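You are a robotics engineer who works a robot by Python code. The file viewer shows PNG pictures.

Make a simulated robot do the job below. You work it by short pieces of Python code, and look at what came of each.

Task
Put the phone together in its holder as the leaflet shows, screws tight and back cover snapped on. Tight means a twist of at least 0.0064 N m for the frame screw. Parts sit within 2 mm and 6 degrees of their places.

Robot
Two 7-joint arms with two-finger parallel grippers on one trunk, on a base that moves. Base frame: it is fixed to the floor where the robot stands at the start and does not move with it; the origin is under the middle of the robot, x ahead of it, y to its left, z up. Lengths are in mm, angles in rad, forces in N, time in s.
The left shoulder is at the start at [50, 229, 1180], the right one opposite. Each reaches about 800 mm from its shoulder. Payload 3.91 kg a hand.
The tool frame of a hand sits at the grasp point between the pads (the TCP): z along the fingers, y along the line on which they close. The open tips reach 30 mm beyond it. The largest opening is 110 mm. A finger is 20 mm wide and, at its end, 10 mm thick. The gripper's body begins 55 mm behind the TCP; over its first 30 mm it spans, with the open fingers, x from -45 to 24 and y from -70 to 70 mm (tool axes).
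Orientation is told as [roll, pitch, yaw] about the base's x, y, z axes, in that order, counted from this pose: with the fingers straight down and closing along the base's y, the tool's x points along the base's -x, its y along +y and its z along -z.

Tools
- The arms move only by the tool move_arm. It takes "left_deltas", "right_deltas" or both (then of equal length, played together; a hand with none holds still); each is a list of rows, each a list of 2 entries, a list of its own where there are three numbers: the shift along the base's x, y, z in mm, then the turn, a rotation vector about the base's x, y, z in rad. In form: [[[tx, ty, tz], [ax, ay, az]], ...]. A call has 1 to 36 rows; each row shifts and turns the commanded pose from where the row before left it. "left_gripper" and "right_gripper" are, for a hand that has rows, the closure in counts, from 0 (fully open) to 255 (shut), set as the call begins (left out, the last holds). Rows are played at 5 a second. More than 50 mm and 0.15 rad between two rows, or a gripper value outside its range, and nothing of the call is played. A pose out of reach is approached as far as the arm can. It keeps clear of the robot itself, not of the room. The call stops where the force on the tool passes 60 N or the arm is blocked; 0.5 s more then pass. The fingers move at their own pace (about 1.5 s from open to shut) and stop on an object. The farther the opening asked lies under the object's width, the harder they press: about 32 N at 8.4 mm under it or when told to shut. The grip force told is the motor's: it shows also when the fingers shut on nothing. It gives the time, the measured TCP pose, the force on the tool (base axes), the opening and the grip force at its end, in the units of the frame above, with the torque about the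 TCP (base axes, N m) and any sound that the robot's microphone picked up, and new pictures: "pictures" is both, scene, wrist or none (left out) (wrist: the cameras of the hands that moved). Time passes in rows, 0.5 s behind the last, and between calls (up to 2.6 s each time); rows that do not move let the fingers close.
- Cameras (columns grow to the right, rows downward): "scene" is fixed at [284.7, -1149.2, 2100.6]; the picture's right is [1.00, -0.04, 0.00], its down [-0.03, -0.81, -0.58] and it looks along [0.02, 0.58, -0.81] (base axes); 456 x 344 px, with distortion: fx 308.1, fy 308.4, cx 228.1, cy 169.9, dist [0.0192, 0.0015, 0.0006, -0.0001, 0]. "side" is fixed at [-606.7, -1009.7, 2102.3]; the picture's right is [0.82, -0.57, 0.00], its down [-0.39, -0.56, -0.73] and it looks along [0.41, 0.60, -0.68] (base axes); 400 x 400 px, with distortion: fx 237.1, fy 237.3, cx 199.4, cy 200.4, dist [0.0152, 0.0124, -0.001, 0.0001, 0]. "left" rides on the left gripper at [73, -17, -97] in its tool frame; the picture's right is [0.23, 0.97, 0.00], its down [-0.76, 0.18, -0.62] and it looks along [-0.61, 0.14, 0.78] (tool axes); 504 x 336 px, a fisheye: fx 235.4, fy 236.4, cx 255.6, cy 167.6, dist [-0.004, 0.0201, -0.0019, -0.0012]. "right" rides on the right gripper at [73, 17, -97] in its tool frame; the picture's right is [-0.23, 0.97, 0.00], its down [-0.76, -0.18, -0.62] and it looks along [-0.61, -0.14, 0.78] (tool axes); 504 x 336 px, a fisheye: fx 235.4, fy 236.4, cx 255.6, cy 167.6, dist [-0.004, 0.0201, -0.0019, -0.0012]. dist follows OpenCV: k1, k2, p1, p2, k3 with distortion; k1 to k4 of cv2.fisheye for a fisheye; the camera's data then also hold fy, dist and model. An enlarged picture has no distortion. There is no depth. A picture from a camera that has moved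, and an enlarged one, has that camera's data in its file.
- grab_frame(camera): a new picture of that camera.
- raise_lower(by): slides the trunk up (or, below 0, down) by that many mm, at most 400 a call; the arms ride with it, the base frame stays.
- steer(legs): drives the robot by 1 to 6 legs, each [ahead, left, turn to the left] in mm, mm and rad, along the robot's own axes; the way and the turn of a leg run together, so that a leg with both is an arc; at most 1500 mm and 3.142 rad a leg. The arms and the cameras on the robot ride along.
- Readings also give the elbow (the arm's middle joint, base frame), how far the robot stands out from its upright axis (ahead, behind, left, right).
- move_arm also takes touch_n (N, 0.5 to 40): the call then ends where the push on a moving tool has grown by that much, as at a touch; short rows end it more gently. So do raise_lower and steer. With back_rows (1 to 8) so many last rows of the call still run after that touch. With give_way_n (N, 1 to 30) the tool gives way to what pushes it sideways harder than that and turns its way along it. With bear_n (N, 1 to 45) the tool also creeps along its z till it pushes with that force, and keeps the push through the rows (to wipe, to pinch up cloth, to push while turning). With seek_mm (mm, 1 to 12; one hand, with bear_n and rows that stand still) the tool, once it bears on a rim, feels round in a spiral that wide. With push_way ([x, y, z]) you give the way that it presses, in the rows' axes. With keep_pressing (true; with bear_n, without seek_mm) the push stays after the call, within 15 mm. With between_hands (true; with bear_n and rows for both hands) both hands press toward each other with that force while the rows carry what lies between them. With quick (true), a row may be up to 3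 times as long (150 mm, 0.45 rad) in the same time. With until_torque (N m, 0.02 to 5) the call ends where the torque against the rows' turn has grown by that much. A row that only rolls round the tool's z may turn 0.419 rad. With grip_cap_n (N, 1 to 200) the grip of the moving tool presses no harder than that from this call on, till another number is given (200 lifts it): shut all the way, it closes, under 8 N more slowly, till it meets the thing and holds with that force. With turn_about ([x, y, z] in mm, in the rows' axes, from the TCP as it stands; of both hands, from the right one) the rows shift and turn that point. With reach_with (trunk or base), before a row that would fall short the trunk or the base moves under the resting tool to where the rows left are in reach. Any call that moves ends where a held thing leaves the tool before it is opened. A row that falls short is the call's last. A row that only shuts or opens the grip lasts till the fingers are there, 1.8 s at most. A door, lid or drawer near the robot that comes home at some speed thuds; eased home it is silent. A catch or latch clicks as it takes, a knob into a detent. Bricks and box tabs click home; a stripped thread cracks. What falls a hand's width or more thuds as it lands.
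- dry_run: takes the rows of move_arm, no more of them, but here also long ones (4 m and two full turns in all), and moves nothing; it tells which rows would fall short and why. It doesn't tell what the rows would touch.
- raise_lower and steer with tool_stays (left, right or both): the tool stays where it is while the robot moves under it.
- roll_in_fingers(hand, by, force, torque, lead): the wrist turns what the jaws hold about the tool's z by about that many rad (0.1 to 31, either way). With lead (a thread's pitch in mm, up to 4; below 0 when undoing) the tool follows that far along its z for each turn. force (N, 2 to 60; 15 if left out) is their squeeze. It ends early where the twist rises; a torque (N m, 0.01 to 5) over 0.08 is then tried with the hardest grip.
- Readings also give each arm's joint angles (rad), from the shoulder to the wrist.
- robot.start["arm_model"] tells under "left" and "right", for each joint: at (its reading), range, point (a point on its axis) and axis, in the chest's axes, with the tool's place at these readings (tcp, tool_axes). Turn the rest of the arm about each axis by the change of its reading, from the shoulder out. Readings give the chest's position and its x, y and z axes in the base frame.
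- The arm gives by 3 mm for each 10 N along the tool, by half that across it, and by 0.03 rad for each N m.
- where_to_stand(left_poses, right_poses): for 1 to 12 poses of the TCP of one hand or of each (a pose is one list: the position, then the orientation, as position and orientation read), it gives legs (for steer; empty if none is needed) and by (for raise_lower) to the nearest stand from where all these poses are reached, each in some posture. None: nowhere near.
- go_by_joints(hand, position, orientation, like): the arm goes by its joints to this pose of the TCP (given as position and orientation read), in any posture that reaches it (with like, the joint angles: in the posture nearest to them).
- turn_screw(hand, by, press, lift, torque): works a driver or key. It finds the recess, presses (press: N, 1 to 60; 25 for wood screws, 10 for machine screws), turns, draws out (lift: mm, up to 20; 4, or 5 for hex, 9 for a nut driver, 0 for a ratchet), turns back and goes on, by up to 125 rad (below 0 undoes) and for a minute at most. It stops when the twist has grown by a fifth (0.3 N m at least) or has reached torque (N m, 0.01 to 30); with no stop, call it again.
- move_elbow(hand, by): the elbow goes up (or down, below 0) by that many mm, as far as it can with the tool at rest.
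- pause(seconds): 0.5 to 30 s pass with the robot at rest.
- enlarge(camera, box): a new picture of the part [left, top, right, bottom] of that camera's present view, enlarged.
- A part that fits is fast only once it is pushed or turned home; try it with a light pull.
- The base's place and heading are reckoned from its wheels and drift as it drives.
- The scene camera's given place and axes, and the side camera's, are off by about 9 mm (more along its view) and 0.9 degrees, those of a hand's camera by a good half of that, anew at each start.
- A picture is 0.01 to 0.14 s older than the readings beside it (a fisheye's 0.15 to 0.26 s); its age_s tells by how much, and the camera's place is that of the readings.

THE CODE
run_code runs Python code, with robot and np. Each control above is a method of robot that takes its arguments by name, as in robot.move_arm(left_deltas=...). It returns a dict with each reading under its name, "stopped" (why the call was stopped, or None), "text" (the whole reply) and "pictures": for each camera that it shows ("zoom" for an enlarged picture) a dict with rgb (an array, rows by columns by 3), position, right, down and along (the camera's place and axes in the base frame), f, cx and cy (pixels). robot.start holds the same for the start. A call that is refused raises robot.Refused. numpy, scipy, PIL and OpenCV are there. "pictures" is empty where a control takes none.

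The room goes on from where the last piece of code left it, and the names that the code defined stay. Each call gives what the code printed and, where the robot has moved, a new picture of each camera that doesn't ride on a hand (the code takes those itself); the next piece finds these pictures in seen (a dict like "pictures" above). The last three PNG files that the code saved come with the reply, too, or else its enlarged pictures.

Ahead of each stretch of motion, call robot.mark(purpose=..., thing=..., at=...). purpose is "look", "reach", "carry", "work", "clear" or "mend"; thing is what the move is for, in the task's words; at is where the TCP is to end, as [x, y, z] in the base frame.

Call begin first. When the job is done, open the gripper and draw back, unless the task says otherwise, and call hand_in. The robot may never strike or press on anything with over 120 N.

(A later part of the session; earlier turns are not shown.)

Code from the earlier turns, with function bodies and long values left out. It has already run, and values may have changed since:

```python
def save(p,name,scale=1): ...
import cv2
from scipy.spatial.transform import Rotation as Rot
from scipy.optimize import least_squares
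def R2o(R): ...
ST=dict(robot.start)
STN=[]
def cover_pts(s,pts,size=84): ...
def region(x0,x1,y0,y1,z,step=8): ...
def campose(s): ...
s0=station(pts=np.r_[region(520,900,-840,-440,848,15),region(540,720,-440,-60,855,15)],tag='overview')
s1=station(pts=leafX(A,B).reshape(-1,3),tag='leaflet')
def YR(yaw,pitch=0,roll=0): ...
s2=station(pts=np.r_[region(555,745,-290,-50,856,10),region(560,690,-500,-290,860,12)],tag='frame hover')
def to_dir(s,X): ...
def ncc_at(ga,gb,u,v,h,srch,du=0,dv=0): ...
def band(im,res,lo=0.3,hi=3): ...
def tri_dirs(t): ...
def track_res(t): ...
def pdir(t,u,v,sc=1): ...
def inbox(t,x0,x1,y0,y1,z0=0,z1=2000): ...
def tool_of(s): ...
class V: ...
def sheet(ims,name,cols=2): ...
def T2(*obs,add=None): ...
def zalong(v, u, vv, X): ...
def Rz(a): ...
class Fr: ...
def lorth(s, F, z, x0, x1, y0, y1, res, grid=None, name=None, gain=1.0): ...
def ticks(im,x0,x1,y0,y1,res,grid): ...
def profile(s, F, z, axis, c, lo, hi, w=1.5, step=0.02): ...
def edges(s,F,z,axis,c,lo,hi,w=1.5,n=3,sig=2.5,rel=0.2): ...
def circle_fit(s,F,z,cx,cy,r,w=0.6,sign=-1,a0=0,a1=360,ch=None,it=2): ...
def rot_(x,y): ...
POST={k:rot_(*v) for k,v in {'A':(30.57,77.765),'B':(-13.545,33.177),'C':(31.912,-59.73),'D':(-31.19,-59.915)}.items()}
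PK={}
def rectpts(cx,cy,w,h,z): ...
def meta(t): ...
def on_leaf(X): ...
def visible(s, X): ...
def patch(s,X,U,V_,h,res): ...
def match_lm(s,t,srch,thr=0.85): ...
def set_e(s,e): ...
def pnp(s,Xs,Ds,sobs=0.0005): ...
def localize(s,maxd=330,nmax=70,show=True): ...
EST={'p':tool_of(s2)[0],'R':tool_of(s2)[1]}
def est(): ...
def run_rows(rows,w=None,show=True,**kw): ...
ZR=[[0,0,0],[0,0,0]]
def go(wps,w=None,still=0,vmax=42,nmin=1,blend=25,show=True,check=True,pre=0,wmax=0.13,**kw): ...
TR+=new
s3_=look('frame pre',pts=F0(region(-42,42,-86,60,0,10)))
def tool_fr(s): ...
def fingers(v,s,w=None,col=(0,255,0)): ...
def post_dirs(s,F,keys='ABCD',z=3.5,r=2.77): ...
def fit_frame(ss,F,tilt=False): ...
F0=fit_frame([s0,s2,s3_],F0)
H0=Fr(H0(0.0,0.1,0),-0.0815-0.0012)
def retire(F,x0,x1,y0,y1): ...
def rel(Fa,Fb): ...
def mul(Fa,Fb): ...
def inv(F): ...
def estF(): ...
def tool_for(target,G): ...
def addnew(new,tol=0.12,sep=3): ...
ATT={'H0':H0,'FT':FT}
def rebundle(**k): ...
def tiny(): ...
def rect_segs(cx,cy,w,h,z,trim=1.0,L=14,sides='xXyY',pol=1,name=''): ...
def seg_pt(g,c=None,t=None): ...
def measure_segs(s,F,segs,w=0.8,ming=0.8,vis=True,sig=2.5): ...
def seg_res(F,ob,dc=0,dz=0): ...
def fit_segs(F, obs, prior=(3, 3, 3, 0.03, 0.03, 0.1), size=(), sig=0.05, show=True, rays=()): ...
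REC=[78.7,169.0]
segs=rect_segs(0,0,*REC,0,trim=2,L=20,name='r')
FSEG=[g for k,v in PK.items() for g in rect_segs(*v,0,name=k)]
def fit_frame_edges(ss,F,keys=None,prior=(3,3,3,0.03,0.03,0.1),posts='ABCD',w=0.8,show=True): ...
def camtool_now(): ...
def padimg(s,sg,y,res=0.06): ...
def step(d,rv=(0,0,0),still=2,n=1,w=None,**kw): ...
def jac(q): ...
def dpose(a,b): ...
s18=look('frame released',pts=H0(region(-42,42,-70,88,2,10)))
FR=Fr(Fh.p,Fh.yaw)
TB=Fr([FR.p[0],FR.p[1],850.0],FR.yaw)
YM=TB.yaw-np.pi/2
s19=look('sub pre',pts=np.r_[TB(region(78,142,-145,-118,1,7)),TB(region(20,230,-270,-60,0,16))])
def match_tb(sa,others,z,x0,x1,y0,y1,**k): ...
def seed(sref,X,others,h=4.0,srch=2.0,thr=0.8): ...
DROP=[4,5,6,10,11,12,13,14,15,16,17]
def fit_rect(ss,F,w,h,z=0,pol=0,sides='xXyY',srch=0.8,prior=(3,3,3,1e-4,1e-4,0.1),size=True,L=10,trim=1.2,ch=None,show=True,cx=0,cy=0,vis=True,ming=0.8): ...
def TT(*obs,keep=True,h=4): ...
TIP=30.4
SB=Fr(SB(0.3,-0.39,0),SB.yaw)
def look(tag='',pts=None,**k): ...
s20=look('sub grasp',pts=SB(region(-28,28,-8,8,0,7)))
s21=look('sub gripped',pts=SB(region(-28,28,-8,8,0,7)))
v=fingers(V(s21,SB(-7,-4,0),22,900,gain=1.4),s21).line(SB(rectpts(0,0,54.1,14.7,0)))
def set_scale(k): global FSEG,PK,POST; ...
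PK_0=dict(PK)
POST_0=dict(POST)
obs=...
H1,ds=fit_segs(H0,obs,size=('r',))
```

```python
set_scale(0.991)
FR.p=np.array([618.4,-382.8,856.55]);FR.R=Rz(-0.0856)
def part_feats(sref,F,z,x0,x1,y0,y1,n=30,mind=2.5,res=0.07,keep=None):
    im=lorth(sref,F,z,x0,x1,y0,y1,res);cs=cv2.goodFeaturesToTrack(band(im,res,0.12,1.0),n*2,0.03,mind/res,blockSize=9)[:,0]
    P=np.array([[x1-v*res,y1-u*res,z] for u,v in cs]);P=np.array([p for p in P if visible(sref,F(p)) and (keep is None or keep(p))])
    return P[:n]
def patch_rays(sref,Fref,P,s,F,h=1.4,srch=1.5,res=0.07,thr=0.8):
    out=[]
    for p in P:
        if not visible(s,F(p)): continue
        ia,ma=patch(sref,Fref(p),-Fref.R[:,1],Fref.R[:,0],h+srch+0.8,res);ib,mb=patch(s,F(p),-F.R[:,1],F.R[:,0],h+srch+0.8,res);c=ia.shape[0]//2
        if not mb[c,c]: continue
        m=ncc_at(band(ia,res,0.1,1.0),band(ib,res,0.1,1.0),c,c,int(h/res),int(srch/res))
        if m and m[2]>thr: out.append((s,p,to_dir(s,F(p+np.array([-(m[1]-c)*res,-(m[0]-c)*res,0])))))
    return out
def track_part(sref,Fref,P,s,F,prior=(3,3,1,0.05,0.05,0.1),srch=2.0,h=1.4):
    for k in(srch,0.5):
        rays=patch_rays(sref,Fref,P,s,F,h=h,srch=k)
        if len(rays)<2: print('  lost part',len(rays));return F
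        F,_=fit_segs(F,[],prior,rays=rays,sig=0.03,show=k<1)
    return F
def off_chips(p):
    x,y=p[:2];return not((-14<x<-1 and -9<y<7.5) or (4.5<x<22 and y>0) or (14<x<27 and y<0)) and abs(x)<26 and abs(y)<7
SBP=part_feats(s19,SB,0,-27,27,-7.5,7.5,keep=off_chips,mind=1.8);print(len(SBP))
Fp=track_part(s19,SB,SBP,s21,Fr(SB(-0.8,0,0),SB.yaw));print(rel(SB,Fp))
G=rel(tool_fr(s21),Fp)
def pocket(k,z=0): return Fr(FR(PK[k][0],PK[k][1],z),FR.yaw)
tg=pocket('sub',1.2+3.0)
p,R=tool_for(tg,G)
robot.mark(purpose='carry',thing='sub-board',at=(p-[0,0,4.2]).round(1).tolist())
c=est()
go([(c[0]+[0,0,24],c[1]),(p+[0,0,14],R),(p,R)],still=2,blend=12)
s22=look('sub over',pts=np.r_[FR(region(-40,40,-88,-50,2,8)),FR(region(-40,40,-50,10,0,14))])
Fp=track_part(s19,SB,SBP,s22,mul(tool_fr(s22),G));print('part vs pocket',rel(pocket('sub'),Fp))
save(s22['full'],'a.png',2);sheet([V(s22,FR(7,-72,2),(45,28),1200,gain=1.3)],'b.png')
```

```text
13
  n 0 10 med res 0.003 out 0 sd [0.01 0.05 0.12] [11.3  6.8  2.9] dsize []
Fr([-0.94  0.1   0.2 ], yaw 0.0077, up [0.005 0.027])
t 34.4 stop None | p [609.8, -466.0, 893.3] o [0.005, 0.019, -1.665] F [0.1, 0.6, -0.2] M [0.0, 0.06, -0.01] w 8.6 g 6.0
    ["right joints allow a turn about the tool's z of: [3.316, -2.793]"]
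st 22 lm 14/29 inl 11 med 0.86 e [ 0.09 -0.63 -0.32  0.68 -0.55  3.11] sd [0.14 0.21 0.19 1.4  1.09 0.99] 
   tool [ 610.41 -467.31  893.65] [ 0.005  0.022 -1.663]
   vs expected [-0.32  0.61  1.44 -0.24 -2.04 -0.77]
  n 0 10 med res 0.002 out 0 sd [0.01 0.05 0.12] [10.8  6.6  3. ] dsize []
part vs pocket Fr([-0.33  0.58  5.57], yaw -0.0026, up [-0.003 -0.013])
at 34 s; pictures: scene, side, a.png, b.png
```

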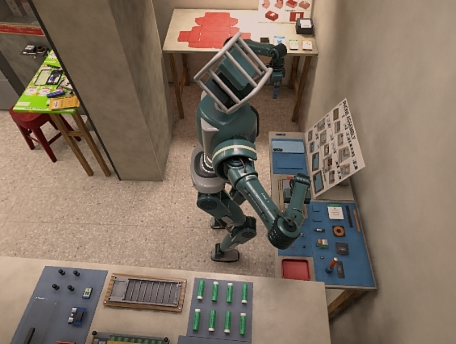

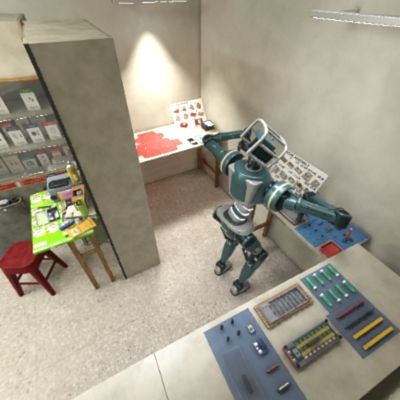

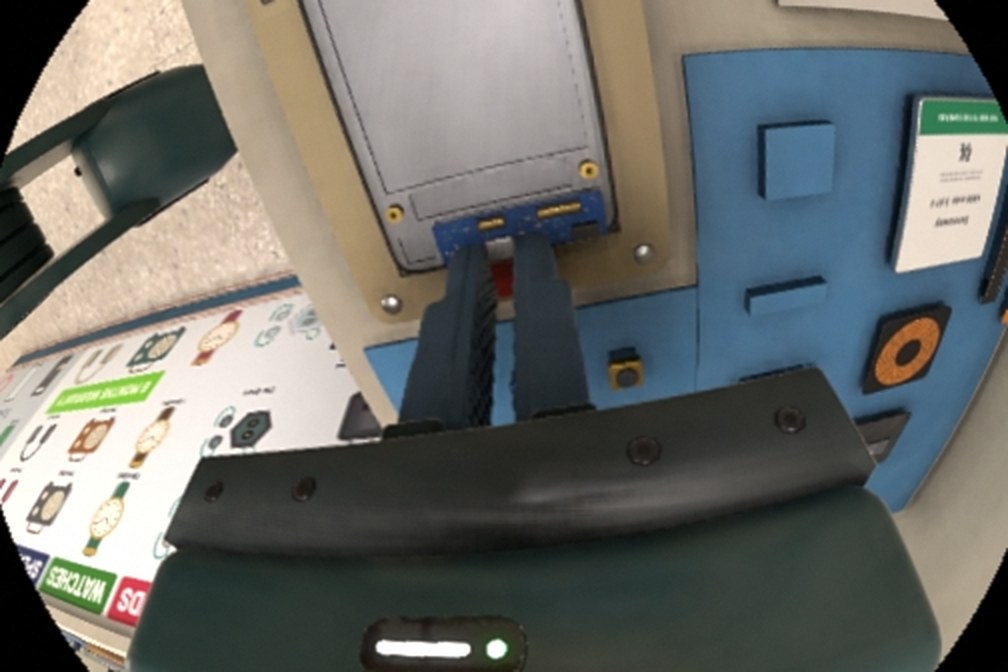

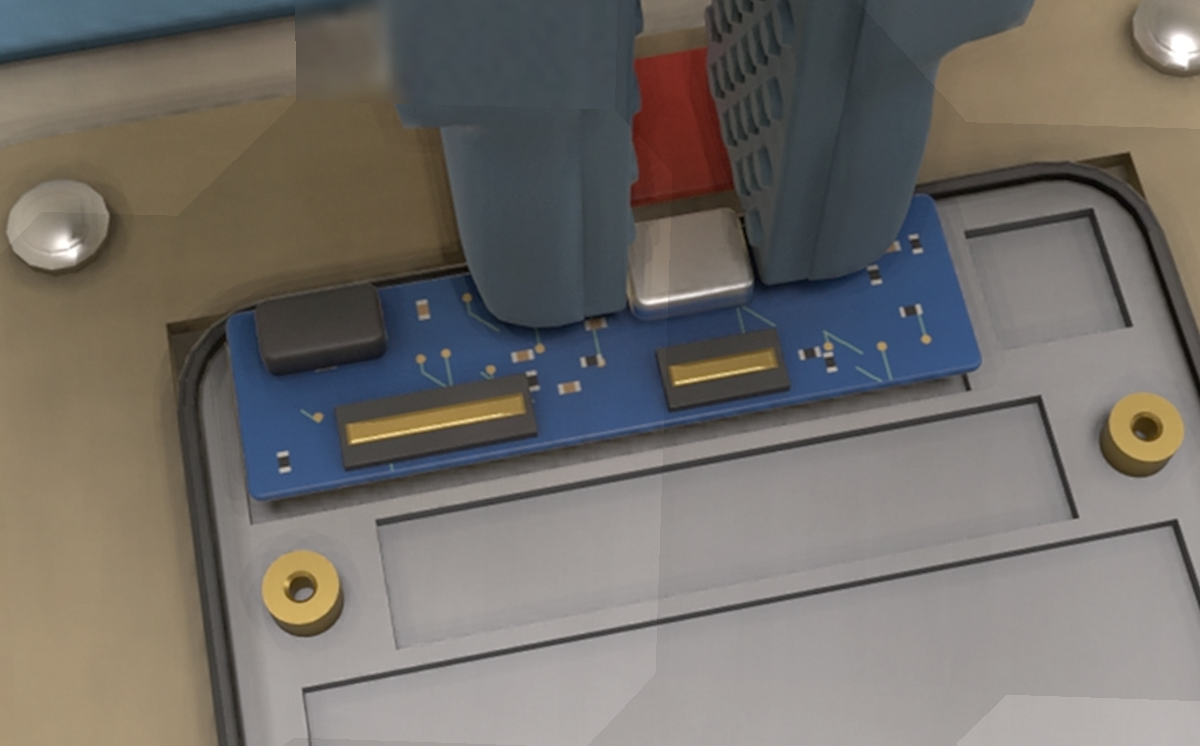

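```python
FREE=set(PK)
def locfr(s,posts='ABCD',prior=(0.6,0.6,0.6,0.003,0.003,0.003),w=0.7,hide=None):
    keep=FSEG[:]
    if hide is not None: FSEG[:]=[g for g in keep if not hide(g)]
    try: Fs=fit_frame_edges([s],FR,keys=FREE,prior=prior,posts=posts,w=w)
    finally: FSEG[:]=keep
    D=mul(FR,inv(Fs));C,R=campose(s);s['Cb']=D(C);s['Rb']=D.R@R
    print('  frame fix',rel(FR,Fs))
    if s is STN[-1]: EST['p'],EST['R']=tool_of(s)
cover_pts(s22,FR(region(-40,40,-55,30,0,10)))
locfr(s22,hide=lambda g:g['name']=='sub')
Fp=track_part(s19,SB,SBP,s22,mul(tool_fr(s22),G));print('part vs pocket',rel(pocket('sub'),Fp));G=rel(tool_fr(s22),Fp)
v=V(s22,FR(7,-72,2),(45,28),1200,gain=1.3).line(Fp(rectpts(0,0,54.1,14.7,0))).line(FR(rectpts(*PK['sub'],0)),(0,255,0)).line(FR(rectpts(*PK['motor'],0)),(0,255,0));sheet([v],'b.png')
print(edges(s22,FR,0,1,-82,-30,-24,2,n=5),edges(s2,F0,0,1,-82,-15,25,2,n=5))
```

```text
n 29 2 med res 0.019 out 0 sd [0.05 0.03 0.11] [1.8 2.4 0.7] dsize []
  frame fix Fr([-0.06 -0.02 -0.37], yaw 0.0015, up [0.004 0.008])
  n 0 10 med res 0.002 out 0 sd [0.01 0.05 0.12] [10.8  6.6  3. ] dsize []
part vs pocket Fr([-0.4   0.55  5.39], yaw -0.0042, up [-0.007 -0.021])
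[(-83.79, -4.3), (-83.46, 1.7), (-82.65, -3.9), (-82.01, 5.7), (-81.39, 1.4)] [(-83.22, -3.5), (-82.39, 6.1), (-81.67, -4.4), (-80.5, 5.4)]
at 34 s; pictures: b.png
```

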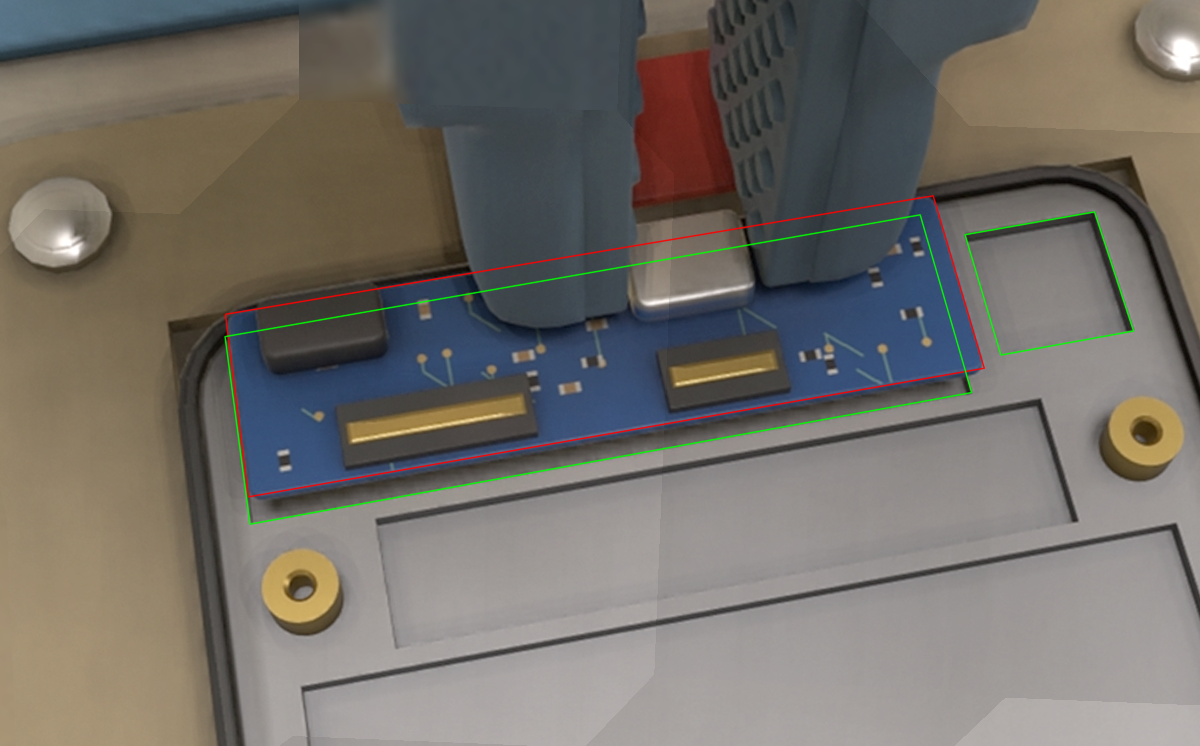

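```python
G=Fr(G.p,R=Rot.from_rotvec([0,0,0]).as_matrix()@G.R)
p,R=tool_for(Fr(pocket('sub',0.2).p,R=FR.R@Rot.from_rotvec([0.004,0,0]).as_matrix()),G);print(R2o(R))
go([(p,R)],nmin=3,still=3)
s23=look('sub in',pts=np.r_[FR(region(-40,40,-88,-50,2,8)),FR(region(-40,40,-50,20,0,12))])
locfr(s23,hide=lambda g:g['name']=='sub',prior=(0.6,0.6,0.6,0.0015,0.0015,0.002))
Fp=track_part(s19,SB,SBP,s23,mul(tool_fr(s23),G));print('part vs pocket',rel(pocket('sub'),Fp))
v=V(s23,FR(7,-72,2),(45,28),1200,gain=1.3);sheet([v],'b.png')
```

```text
[ 0.002  0.014 -1.661]
t 35.6 stop None | p [610.9, -466.2, 888.3] o [-0.003, 0.01, -1.665] F [0.4, 0.2, 1.1] M [0.02, 0.01, -0.01] w 8.6 g 5.6
    ["right joints allow a turn about the tool's z of: [3.316, -2.793]", 'heard: snap']
st 23 lm 13/27 inl 11 med 0.49 e [ 0.82 -0.13 -0.6   3.28 -1.1   0.73] sd [0.12 0.24 0.27 1.33 1.37 1.11] 
   tool [ 611.13 -468.    887.38] [-0.003  0.015 -1.665]
   vs expected [ 0.28 -0.33 -1.02  2.28  4.4  -3.92]
  n 29 2 med res 0.017 out 0 sd [0.04 0.03 0.09] [1.2 1.4 0.6] dsize []
  frame fix Fr([ 0.01  0.06 -0.16], yaw 0.0011, up [0.002 0.004])
  n 0 9 med res 0.003 out 0 sd [0.01 0.06 0.13] [11.7  6.8  3. ] dsize []
part vs pocket Fr([ 0.11  0.04 -0.31], yaw -0.0017, up [-0.003 -0.008])
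at 36 s; pictures: scene, side, b.png
```

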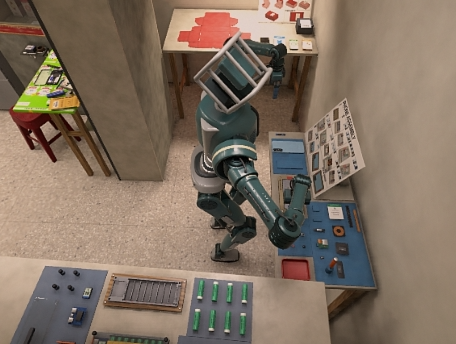

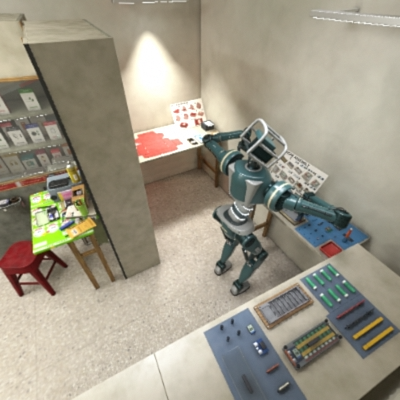

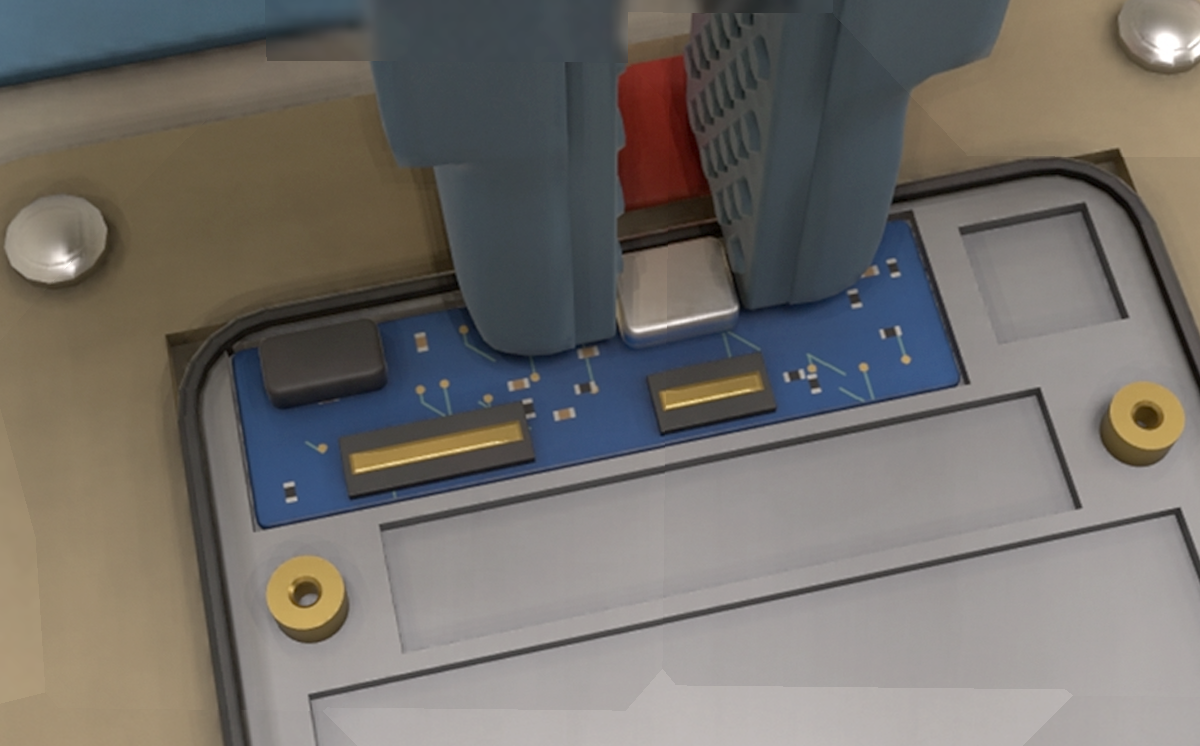

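```python
robot.mark(purpose='clear',thing='sub-board',at=(EST['p']+[0,0,16]).round(1).tolist())
FREE.discard('sub')
run_rows([ZR,[[0,0,5],[0,0,0]],[[0,0,11],[0,0,0]]],w=14)
MB=Fr(TB(118,-243.5,-0.5),TB.yaw)
n_=match_tb(s0,[s1],0,95,142,-265,-222,res=0.15,srch=2.0,h=2.5,n=30,mind=3,thr=0.7)
print([(TB.inv(tri_dirs(t)).round(2).tolist(),round(float(track_res(t)[1]),2)) for t in n_])
sheet([lorth(s,MB,z,-27,27,-25,25,0.1,5,gain=1.2) for z in(0,2) for s in(s0,s1)],'a.png')
```

```text
t 36.9 stop None | p [611.0, -467.4, 906.4] o [-0.003, 0.01, -1.665] F [-0.5, -0.4, 0.1] M [-0.02, -0.06, -0.04] w 13.5 g 0.1
    ["right joints allow a turn about the tool's z of: [3.316, -2.618]"]
[([136.71, -258.54, -0.98], 0.02), ([100.9, -255.56, 0.18], 0.07), ([119.35, -255.43, 0.08], 0.04), ([107.67, -255.97, 0.35], 0.04), ([112.22, -252.32, -0.77], 0.02), ([117.54, -248.56, 1.36], 0.02), ([115.97, -257.23, -1.16], 0.08)]
at 37 s; pictures: scene, side, a.png
```

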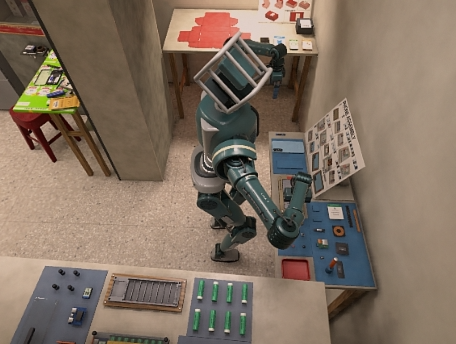

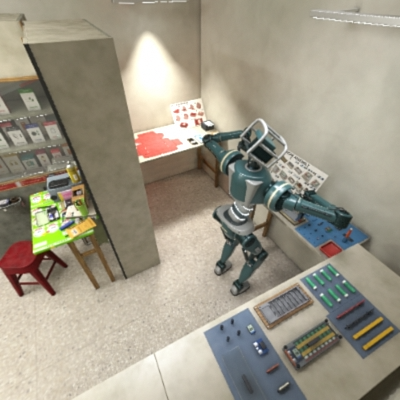

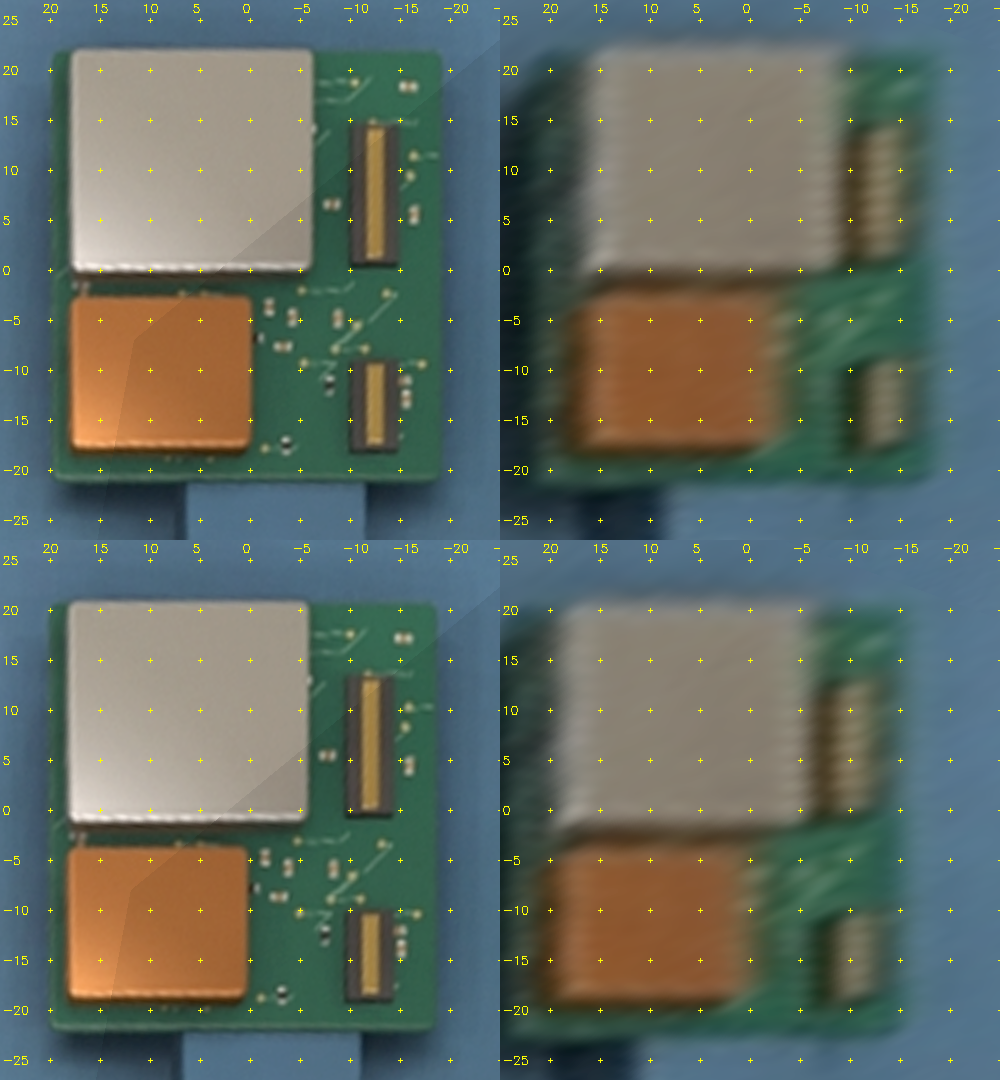

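```python
MB=Fr(TB(118.5,-243,-0.9),TB.yaw);ATT['MB']=MB
tgt=MB(0.8,8.5,7+TIP)
robot.mark(purpose='reach',thing='main board',at=(tgt-[0,0,6.3]).round(1).tolist())
c=est()
go([(tgt+[-6,10,16],YR(YM)),(tgt,YR(YM))],w=47,still=2,blend=15)
s24=look('main pre',pts=np.r_[MB(region(-25,25,-22,22,1,7)),TB(region(20,240,-330,-120,0,16))])
save(s24['full'],'a.png',2)
lorth(s24,MB,0,-27,27,-25,25,0.05,5,'b.png',gain=1.2);
```

```text
t 38.8 stop None | p [716.6, -625.3, 886.5] o [0.002, -0.01, -1.656] F [0.2, 0.2, 0.1] M [0.01, 0.02, 0.02] w 46.6 g 0.0
    ["right joints allow a turn about the tool's z of: [4.014, -1.92]"]
st 24 lm 14/21 inl 11 med 1.25 e [ 1.46 -1.16 -0.79 -2.44  4.59  1.94] sd [0.11 0.07 0.17 1.36 2.42 0.61] 
   tool [ 717.72 -626.58  886.34] [-0.004 -0.013 -1.656]
   vs expected [  0.73   0.6   -0.47 -12.42   4.68   0.82]
at 39 s; pictures: scene, side, a.png, b.png
```

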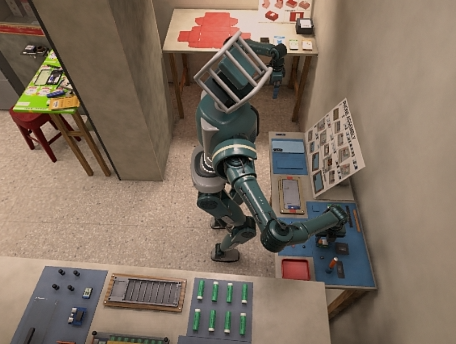

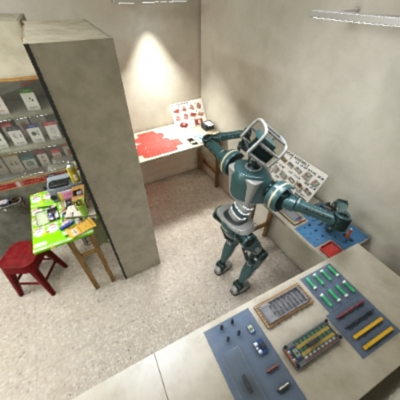

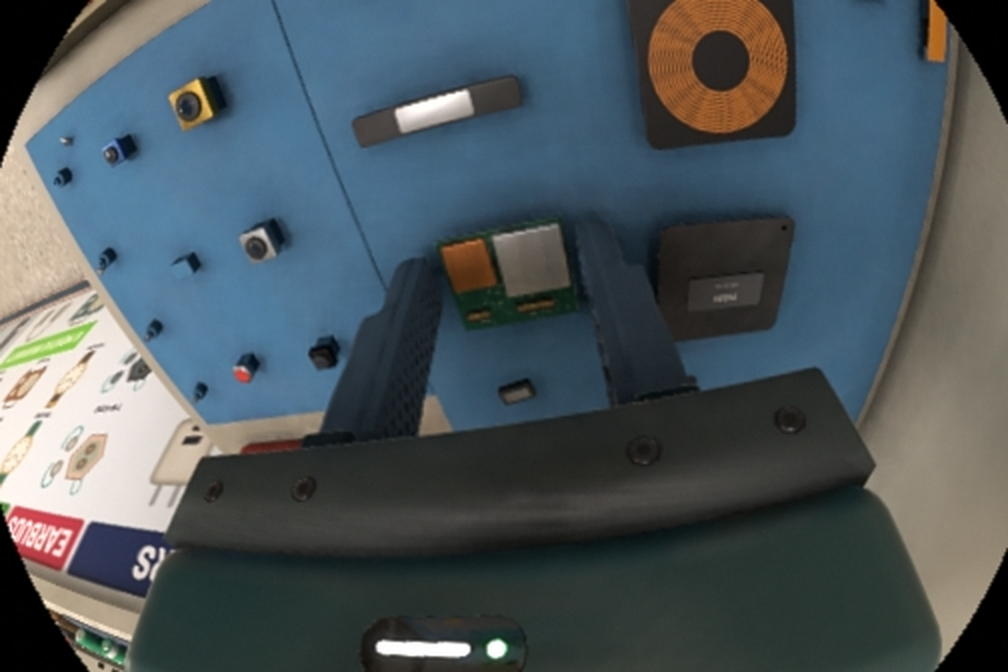

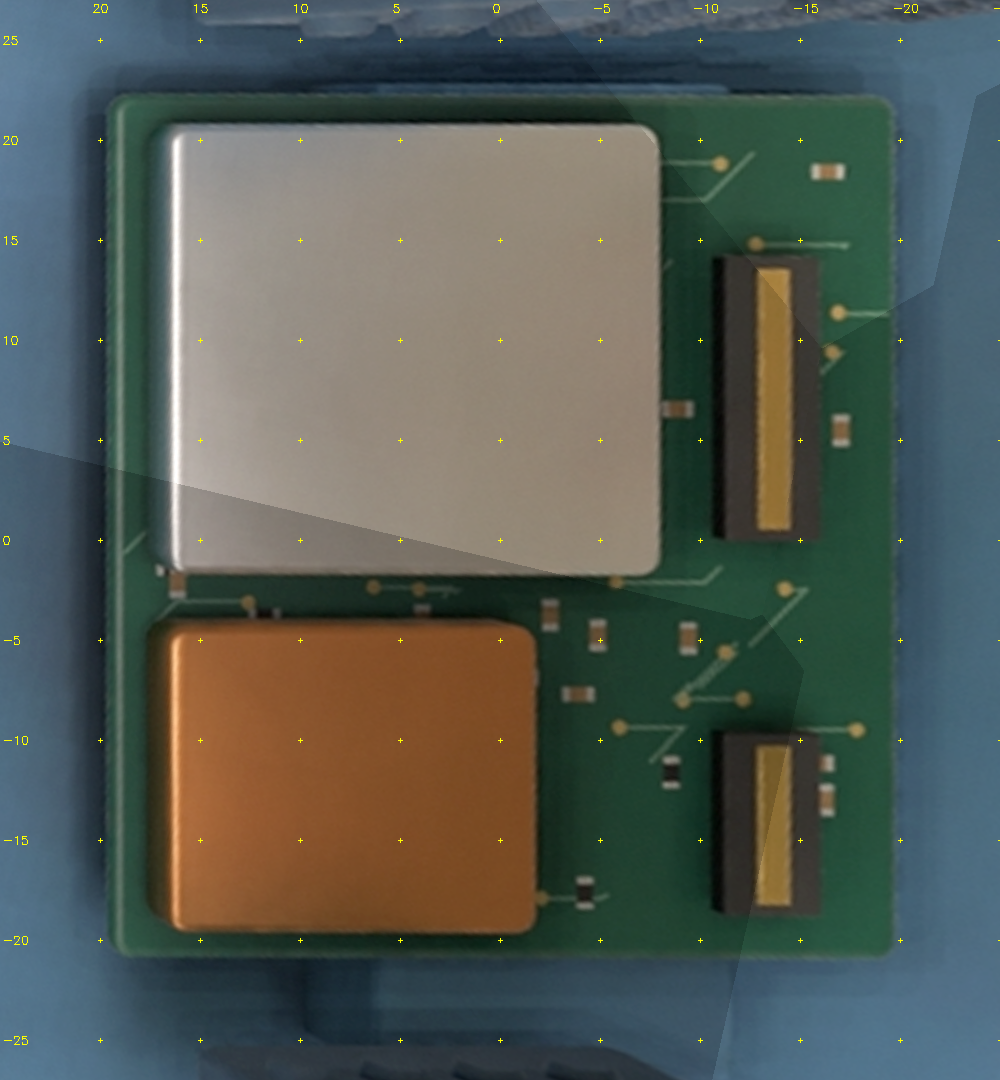

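```python
def local_ba(s):
    ts=[t for t in TR if s['id'] in t and len(t)>1]
    for t in ts:
        for i in [i for i in t if i in DROP]: t.pop(i)
    ts=[t for t in ts if len(t)>1]
    Cs=[np.array([campose(STN[i])[0] for i in t if i!=s['id']]) for t in ts];Ws=[np.array([campose(STN[i])[1]@d for i,d in t.items() if i!=s['id']]) for t in ts]
    def f(e):
        set_e(s,e);C,R=campose(s);out=[]
        for t,c,w in zip(ts,Cs,Ws):
            c=np.r_[c,[C]];w=np.r_[w,[R@t[s['id']]]];X=tri_dirs(t);dist=np.linalg.norm(X-c,axis=1)
            M=(np.eye(3)-w[:,:,None]*w[:,None,:])/dist[:,None,None]**2;X=np.linalg.solve(M.sum(0),np.einsum('nij,nj->i',M,c))
            r=((X-c)/np.linalg.norm(X-c,axis=1,keepdims=True)-w)/0.0004;n=np.linalg.norm(r,axis=1,keepdims=True)+1e-9
            out.append((r*np.sqrt(4*np.log1p(n**2/4))/n).ravel())
        return np.r_[np.concatenate(out),e[:3]/1.5,e[3:]/3.5]
    e0=s['e'].copy();q=least_squares(f,e0,max_nfev=15);set_e(s,q.x);sd=np.sqrt(np.diag(np.linalg.inv(q.jac.T@q.jac)))
    print('  local ba n',len(ts),'de',(q.x-e0).round(2),'sd',sd.round(2),'rms',np.sqrt(np.mean(q.fun**2)).round(2))
    if s is STN[-1]: EST['p'],EST['R']=tool_of(s)
def grow(s,refs,regs,tol=0.3,res=0.12,h=2.5,n=16,srch=1.8):
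    new=[]
    for z,box in regs:
        n_=match_tb(s,refs,z,*box,res=res,srch=srch,h=h,n=n,mind=4,thr=0.8)
        new+=[t for t in n_ if visible(s,tri_dirs(t)) and abs(TB.inv(tri_dirs(t))[2]-z)<1.2]
    for t in new: meta(t)['h']=h
    print('  new',len(new),addnew(new,tol,sep=2.5));local_ba(s)
grow(s24,[s0,s19],[(-0.9,(92,146,-268,-218)),(1.8,(78,145,-195,-168)),(-0.8,(162,230,-215,-148)),(-0.3,(160,232,-295,-228)),(2,(20,52,-275,-135)),(1,(-25,5,-275,-135)),(-4.5,(88,122,-318,-288))])
n_=match_tb(s24,[s0],-0.9,95,142,-265,-222,res=0.08,srch=1.0,h=1.5,n=40,mind=2,thr=0.75)
print(sorted([(MB.inv(tri_dirs(t)).round(2).tolist(),round(float(track_res(t)[1]),2)) for t in n_],key=lambda a:a[0][2]))
for ax,c,lo,hi in((0,22.2,-17,-8),(0,22.2,5,17),(0,-20.9,-17,-8),(0,-20.9,5,17),(1,19.2,-18,-8),(1,19.2,8,18),(1,-19.6,-18,-8),(1,-19.6,8,18)): print(ax,c,lo,edges(s24,MB,0,ax,c,lo,hi,0.9))
tiny()
```

```text
new 33 20
  local ba n 31 de [-0.22 -0.15 -0.39  1.39 -5.7   0.97] sd [0.1  0.08 0.17 1.51 1.74 0.71] rms 0.49
[([18.44, -17.2, -0.52], 0.02), ([-10.93, -8.96, -0.5], 0.02), ([9.13, -16.77, -0.48], 0.02), ([-9.4, -18.07, -0.46], 0.0), ([-9.33, -5.91, -0.46], 0.03), ([-13.59, -16.41, -0.45], 0.04), ([18.84, -10.87, -0.43], 0.03), ([-16.96, -3.93, -0.43], 0.07), ([-8.03, -9.11, -0.41], 0.01), ([-7.79, -12.31, -0.41], 0.02), ([-5.46, -9.5, -0.39], 0.01), ([-7.72, -4.55, -0.39], 0.06), ([11.39, -16.88, -0.38], 0.0), ([-5.45, -11.51, -0.38], 0.01), ([6.09, -17.09, -0.36], 0.02), ([-2.31, -14.16, -0.36], 0.02), ([-10.82, -16.35, -0.34], 0.02), ([-4.17, -4.89, -0.34], 0.01), ([-17.65, -12.42, 0.52], 0.05), ([0.99, -12.47, 0.61], 0.09), ([-10.3, -13.55, 0.61], 0.05)]
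0 22.2 -17 [(22.06, 2.1), (22.31, -5.0), (22.55, 2.4)]
0 22.2 5 [(22.14, 1.7), (22.36, -3.8), (22.59, 1.2)]
0 -20.9 -17 [(-21.49, -0.6), (-20.58, -1.9)]
0 -20.9 5 [(-20.72, 2.6), (-20.29, -1.4)]
1 19.2 -18 [(18.99, 5.9), (19.3, -5.7), (19.85, -3.2)]
1 19.2 8 [(18.92, 7.7), (19.23, -7.2), (19.77, -4.6)]
1 -19.6 -18 [(-19.87, -0.8), (-19.31, -2.6)]
1 -19.6 8 [(-19.91, -1.2), (-19.59, 1.5), (-19.29, -2.1)]
at 39 s; pictures: t.png
```

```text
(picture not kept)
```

```python
MB.p=MB(0,0,-0.42)
E_={}
for ax,c,lo,hi in((0,22.2,-17,-8),(0,22.2,5,17),(0,-20.9,-17,-8),(0,-20.9,5,17),(1,19.0,-18,-8),(1,19.0,8,18),(1,-19.8,-18,-8),(1,-19.8,8,18)): print(ax,c,lo,edges(s24,MB,0,ax,c,lo,hi,0.9))
for z in(1.6,2.0,2.4): print(z,[ (edges(s,MB,z,1,-6.8,3,17,1.5,n=1),edges(s,MB,z,0,20.6,-3,14,1.0,n=1),edges(s,MB,z,1,-0.6,-17,-7,1.5,n=1),edges(s,MB,z,0,-3.9,3,14,1.0,n=1)) for s in(s0,s24)])
tiny()
```

```text
0 22.2 -17 [(22.31, -4.9), (22.56, 2.5), (22.82, -2.3)]
0 22.2 5 [(22.14, 1.7), (22.36, -3.8), (22.59, 1.2)]
0 -20.9 -17 [(-21.63, -0.6), (-20.89, 1.1), (-20.7, -1.9)]
0 -20.9 5 [(-20.84, 2.6), (-20.42, -1.4)]
1 19.0 -18 [(18.78, 5.9), (19.1, -5.7), (19.65, -3.3)]
1 19.0 8 [(18.72, 7.7), (19.03, -7.1), (19.57, -4.5)]
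1 -19.8 -18 [(-20.19, -0.8), (-19.63, -2.6)]
1 -19.8 8 [(-20.23, -1.1), (-19.91, 1.4), (-19.61, -2.1)]
1.6 [([(-6.54, 4.7)], [(21.12, -3.7)], [(-0.4, 3.2)], [(-3.62, -3.1)]), ([(-7.0, 10.6)], [(20.81, -14.8)], [(-0.84, 6.5)], [(-3.64, -4.1)])]
2.0 [([(-6.45, 4.7)], [(20.88, -3.7)], [(-0.33, 3.2)], [(-3.82, -3.1)]), ([(-6.73, 10.7)], [(20.81, -14.9)], [(-0.58, 6.5)], [(-3.57, -4.2)])]
2.4 [([(-6.37, 4.7)], [(20.64, -3.7)], [(-0.25, 3.2)], [(-4.03, -3.1)]), ([(-6.46, 10.7)], [(20.81, -15.0)], [(-0.33, 6.4)], [(-3.49, -4.2)])]
at 39 s; pictures: t.png
```

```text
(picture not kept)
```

```python
MB.p=MB(0.74,-0.39,0)
def soft_R(R,g=0.5):
    # turn only part of the way when the error is within the arm's scatter
    d=Rot.from_matrix(R@EST['R'].T).as_rotvec();d=np.where(np.abs(d)<0.006,0,d*np.where(np.abs(d)<0.015,g,1));return Rot.from_rotvec(d).as_matrix()@EST['R']
R=soft_R(YR(YM),0.7)
go([(MB(0.15,8.5,0.8)-R@[0,0,TIP],R)],nmin=3,still=2)
s25=look('main grasp',pts=MB(region(-22,22,-20,20,0,7)))
def mb_ok(p): return p[1]<-1.5 and not(p[0]>-4.5 and p[1]>-8.5) and not(-17<p[1]<-9 and (-21<p[0]<-8.5 or -2<p[0]<15.5)) and abs(p[0])<20.3 and p[1]>-18.3
MBP=part_feats(s24,MB,0,-21,21,-19,19,keep=mb_ok,mind=1.8,n=40);print(len(MBP))
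Fp=track_part(s24,MB,MBP,s25,MB,prior=(3,3,1,0.003,0.003,0.02));print(rel(MB,Fp))
print('tips in board axes',Fp.inv(tool_fr(s25)([[0,-20,TIP],[0,20,TIP]])));tiny()
```

```text
t 39.9 stop None | p [716.1, -626.2, 882.2] o [0.002, -0.01, -1.656] F [0.0, 0.2, 0.4] M [-0.02, 0.01, 0.02] w 46.6 g 0.1
    ["right joints allow a turn about the tool's z of: [4.014, -1.92]"]
st 25 lm 29/37 inl 27 med 0.60 e [ 1.02 -2.36 -1.8  -4.2  -0.47  1.43] sd [0.04 0.04 0.04 0.72 0.76 0.33] 
   tool [ 717.87 -628.23  880.68] [ 0.003 -0.012 -1.656]
   vs expected [ 0.85 -0.76  0.49 -9.21 -0.77 -0.75]
15
  n 0 15 med res 0.003 out 0 sd [0.03 0.06 0.1 ] [2.3 2.1 1.5] dsize []
Fr([0.02 0.11 0.17], yaw -0.0001, up [-0.004 -0.001])
tips in board axes [[-18.907   7.414   1.137]
 [ 21.093   7.452   1.079]]
at 40 s; pictures: scene, side, t.png
```

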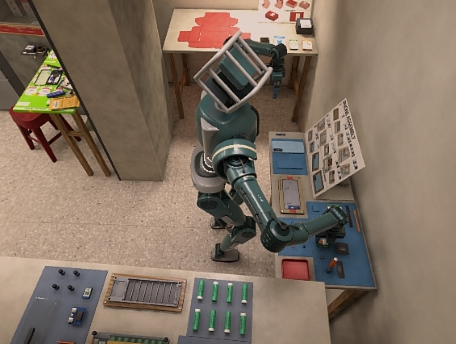

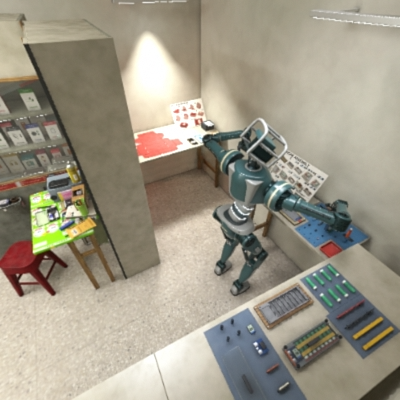

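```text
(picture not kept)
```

```python
run_rows([ZR,ZR],w=37.7)
retire(MB,-24,24,-22,22)
G=rel(tool_fr(s25),Fr(Fp.p+TB.R@[0.9,0,0],MB.yaw))
p,R=tool_for(pocket('main',4.2),G);R=soft_R(R);p=pocket('main',4.2).p-R@G.p
robot.mark(purpose='carry',thing='main board',at=(p-[0,0,4.2]).round(1).tolist())
c=est()
if ST['right_grip_force']>3:
    go([(c[0]+[0,0,26],c[1]),(p+[0,0,16],R),(p,R)],still=2,blend=12)
    s26=look('main over',pts=np.r_[FR(region(-40,40,20,86,2,8))])
    locfr(s26,hide=lambda g:g['name']=='main' or (g['name']=='batt' and g['side']=='Y' and g['hi']>-10),prior=(0.6,0.6,0.6,0.0015,0.0015,0.002))
    Fp=track_part(s24,MB,MBP,s26,mul(tool_fr(s26),G),prior=(3,3,0.5,0.01,0.01,0.1));print('part vs pocket',rel(pocket('main'),Fp));G=rel(tool_fr(s26),Fp)
    v=V(s26,FR(10,50,2),(50,38),1200,gain=1.3).line(Fp(rectpts(0,0,43.2,38.9,0))).line(FR(rectpts(*PK['main'],0)),(0,255,0));sheet([v],'b.png')
```

```text
t 40.7 stop None | p [716.0, -626.5, 882.3] o [0.002, -0.001, -1.654] F [0.9, -0.5, 0.8] M [0.01, 0.0, 0.01] w 39.0 g 5.8
    ["right joints allow a turn about the tool's z of: [4.014, -1.92]"]
t 43.2 stop None | p [635.6, -326.1, 894.6] o [0.002, -0.003, -1.654] F [-0.4, -0.6, 0.6] M [0.04, 0.01, -0.01] w 39.0 g 4.6
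    ["right joints allow a turn about the tool's z of: [2.967, -2.967]"]
st 26 lm 21/27 inl 19 med 0.25 e [ 0.15 -0.03  0.3  -2.14 -0.22  1.39] sd [0.07 0.04 0.05 0.99 0.87 0.47] 
   tool [ 635.91 -328.19  894.1 ] [ 0.    -0.003 -1.656]
   vs expected [-0.93 -0.4   1.83  9.27  1.98 -0.48]
  n 25 0 med res 0.013 out 0 sd [0.08 0.05 0.15] [1.4 1.4 0.9] dsize []
  frame fix Fr([-0.24 -0.23 -0.27], yaw -0.0013, up [ 0.001 -0.   ])
  n 0 12 med res 0.002 out 0 sd [0.04 0.11 0.18] [3.7 3.3 2. ] dsize []
part vs pocket Fr([-0.67 -0.05  6.15], yaw 0.0025, up [0.001 0.001])
at 43 s; pictures: scene, side, b.png
```

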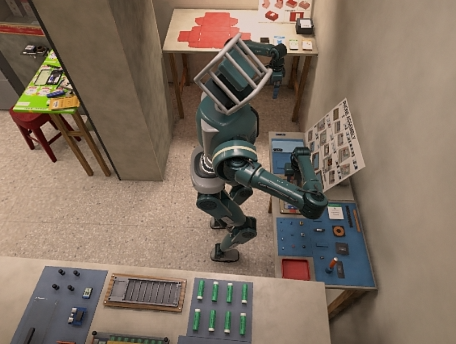

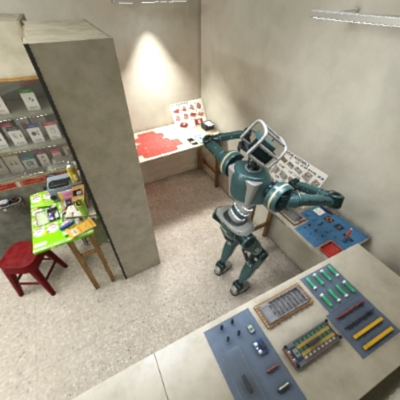

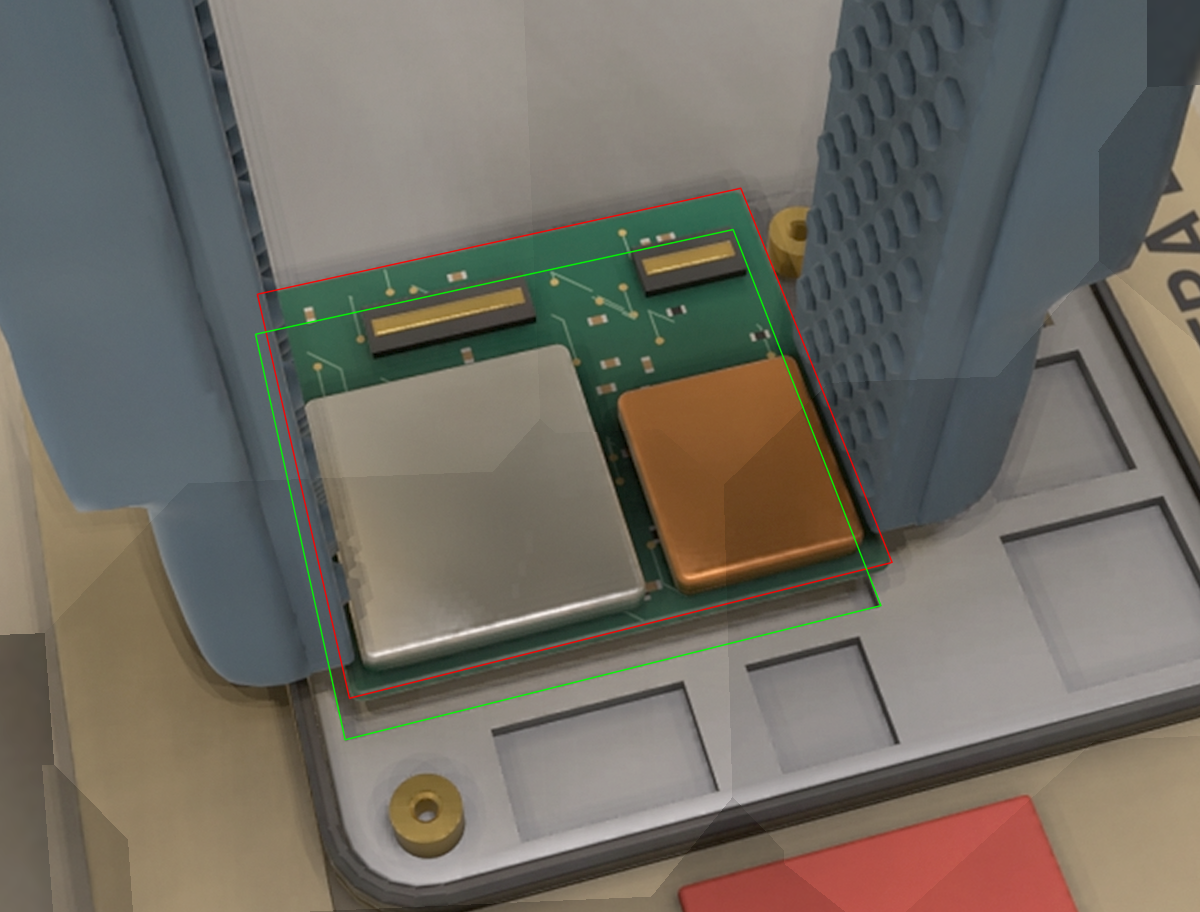

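```python
step(FR.R@[0.6,0.05,0]+[0,0,-3.5],still=0,n=1,show=False) if False else None
p=pocket('main',-0.1).p-EST['R']@G.p
go([(p,EST['R'])],nmin=3,still=3)
s27=look('main in',pts=np.r_[FR(region(-40,40,20,86,2,8))])
locfr(s27,hide=lambda g:g['name']=='main' or (g['name']=='batt' and g['side']=='Y' and g['hi']>-10),prior=(0.6,0.6,0.6,0.0015,0.0015,0.002))
Fp=track_part(s24,MB,MBP,s27,mul(tool_fr(s27),G),prior=(3,3,0.5,0.02,0.02,0.1));print('part vs pocket',rel(pocket('main'),Fp))
v=V(s27,FR(10,50,2),(50,38),1200,gain=1.3);sheet([v],'b.png')
```

```text
t 44.5 stop None | p [636.3, -327.2, 888.8] o [0.002, -0.001, -1.654] F [-0.4, -1.0, 3.9] M [-0.02, 0.02, -0.01] w 39.1 g 5.7
    ["right joints allow a turn about the tool's z of: [2.967, -2.967]", 'heard: snap']
st 27 lm 21/28 inl 18 med 0.19 e [ 0.64  0.12 -0.08  0.61  0.18  1.68] sd [0.06 0.04 0.04 1.16 0.85 0.47] 
   tool [ 636.91 -326.85  887.88] [ 0.001 -0.    -1.655]
   vs expected [ 0.17  1.09 -0.23  3.32 -0.24  0.19]
  n 24 1 med res 0.014 out 0 sd [0.07 0.05 0.14] [1.4 1.3 0.8] dsize []
  frame fix Fr([-0.29 -0.28 -0.18], yaw -0.0016, up [ 0.    -0.001])
  n 0 11 med res 0.003 out 0 sd [0.05 0.13 0.2 ] [3.9 3.4 2.1] dsize []
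part vs pocket Fr([0.26 1.43 1.17], yaw 0.0047, up [-0.    -0.027])
at 45 s; pictures: scene, side, b.png
```

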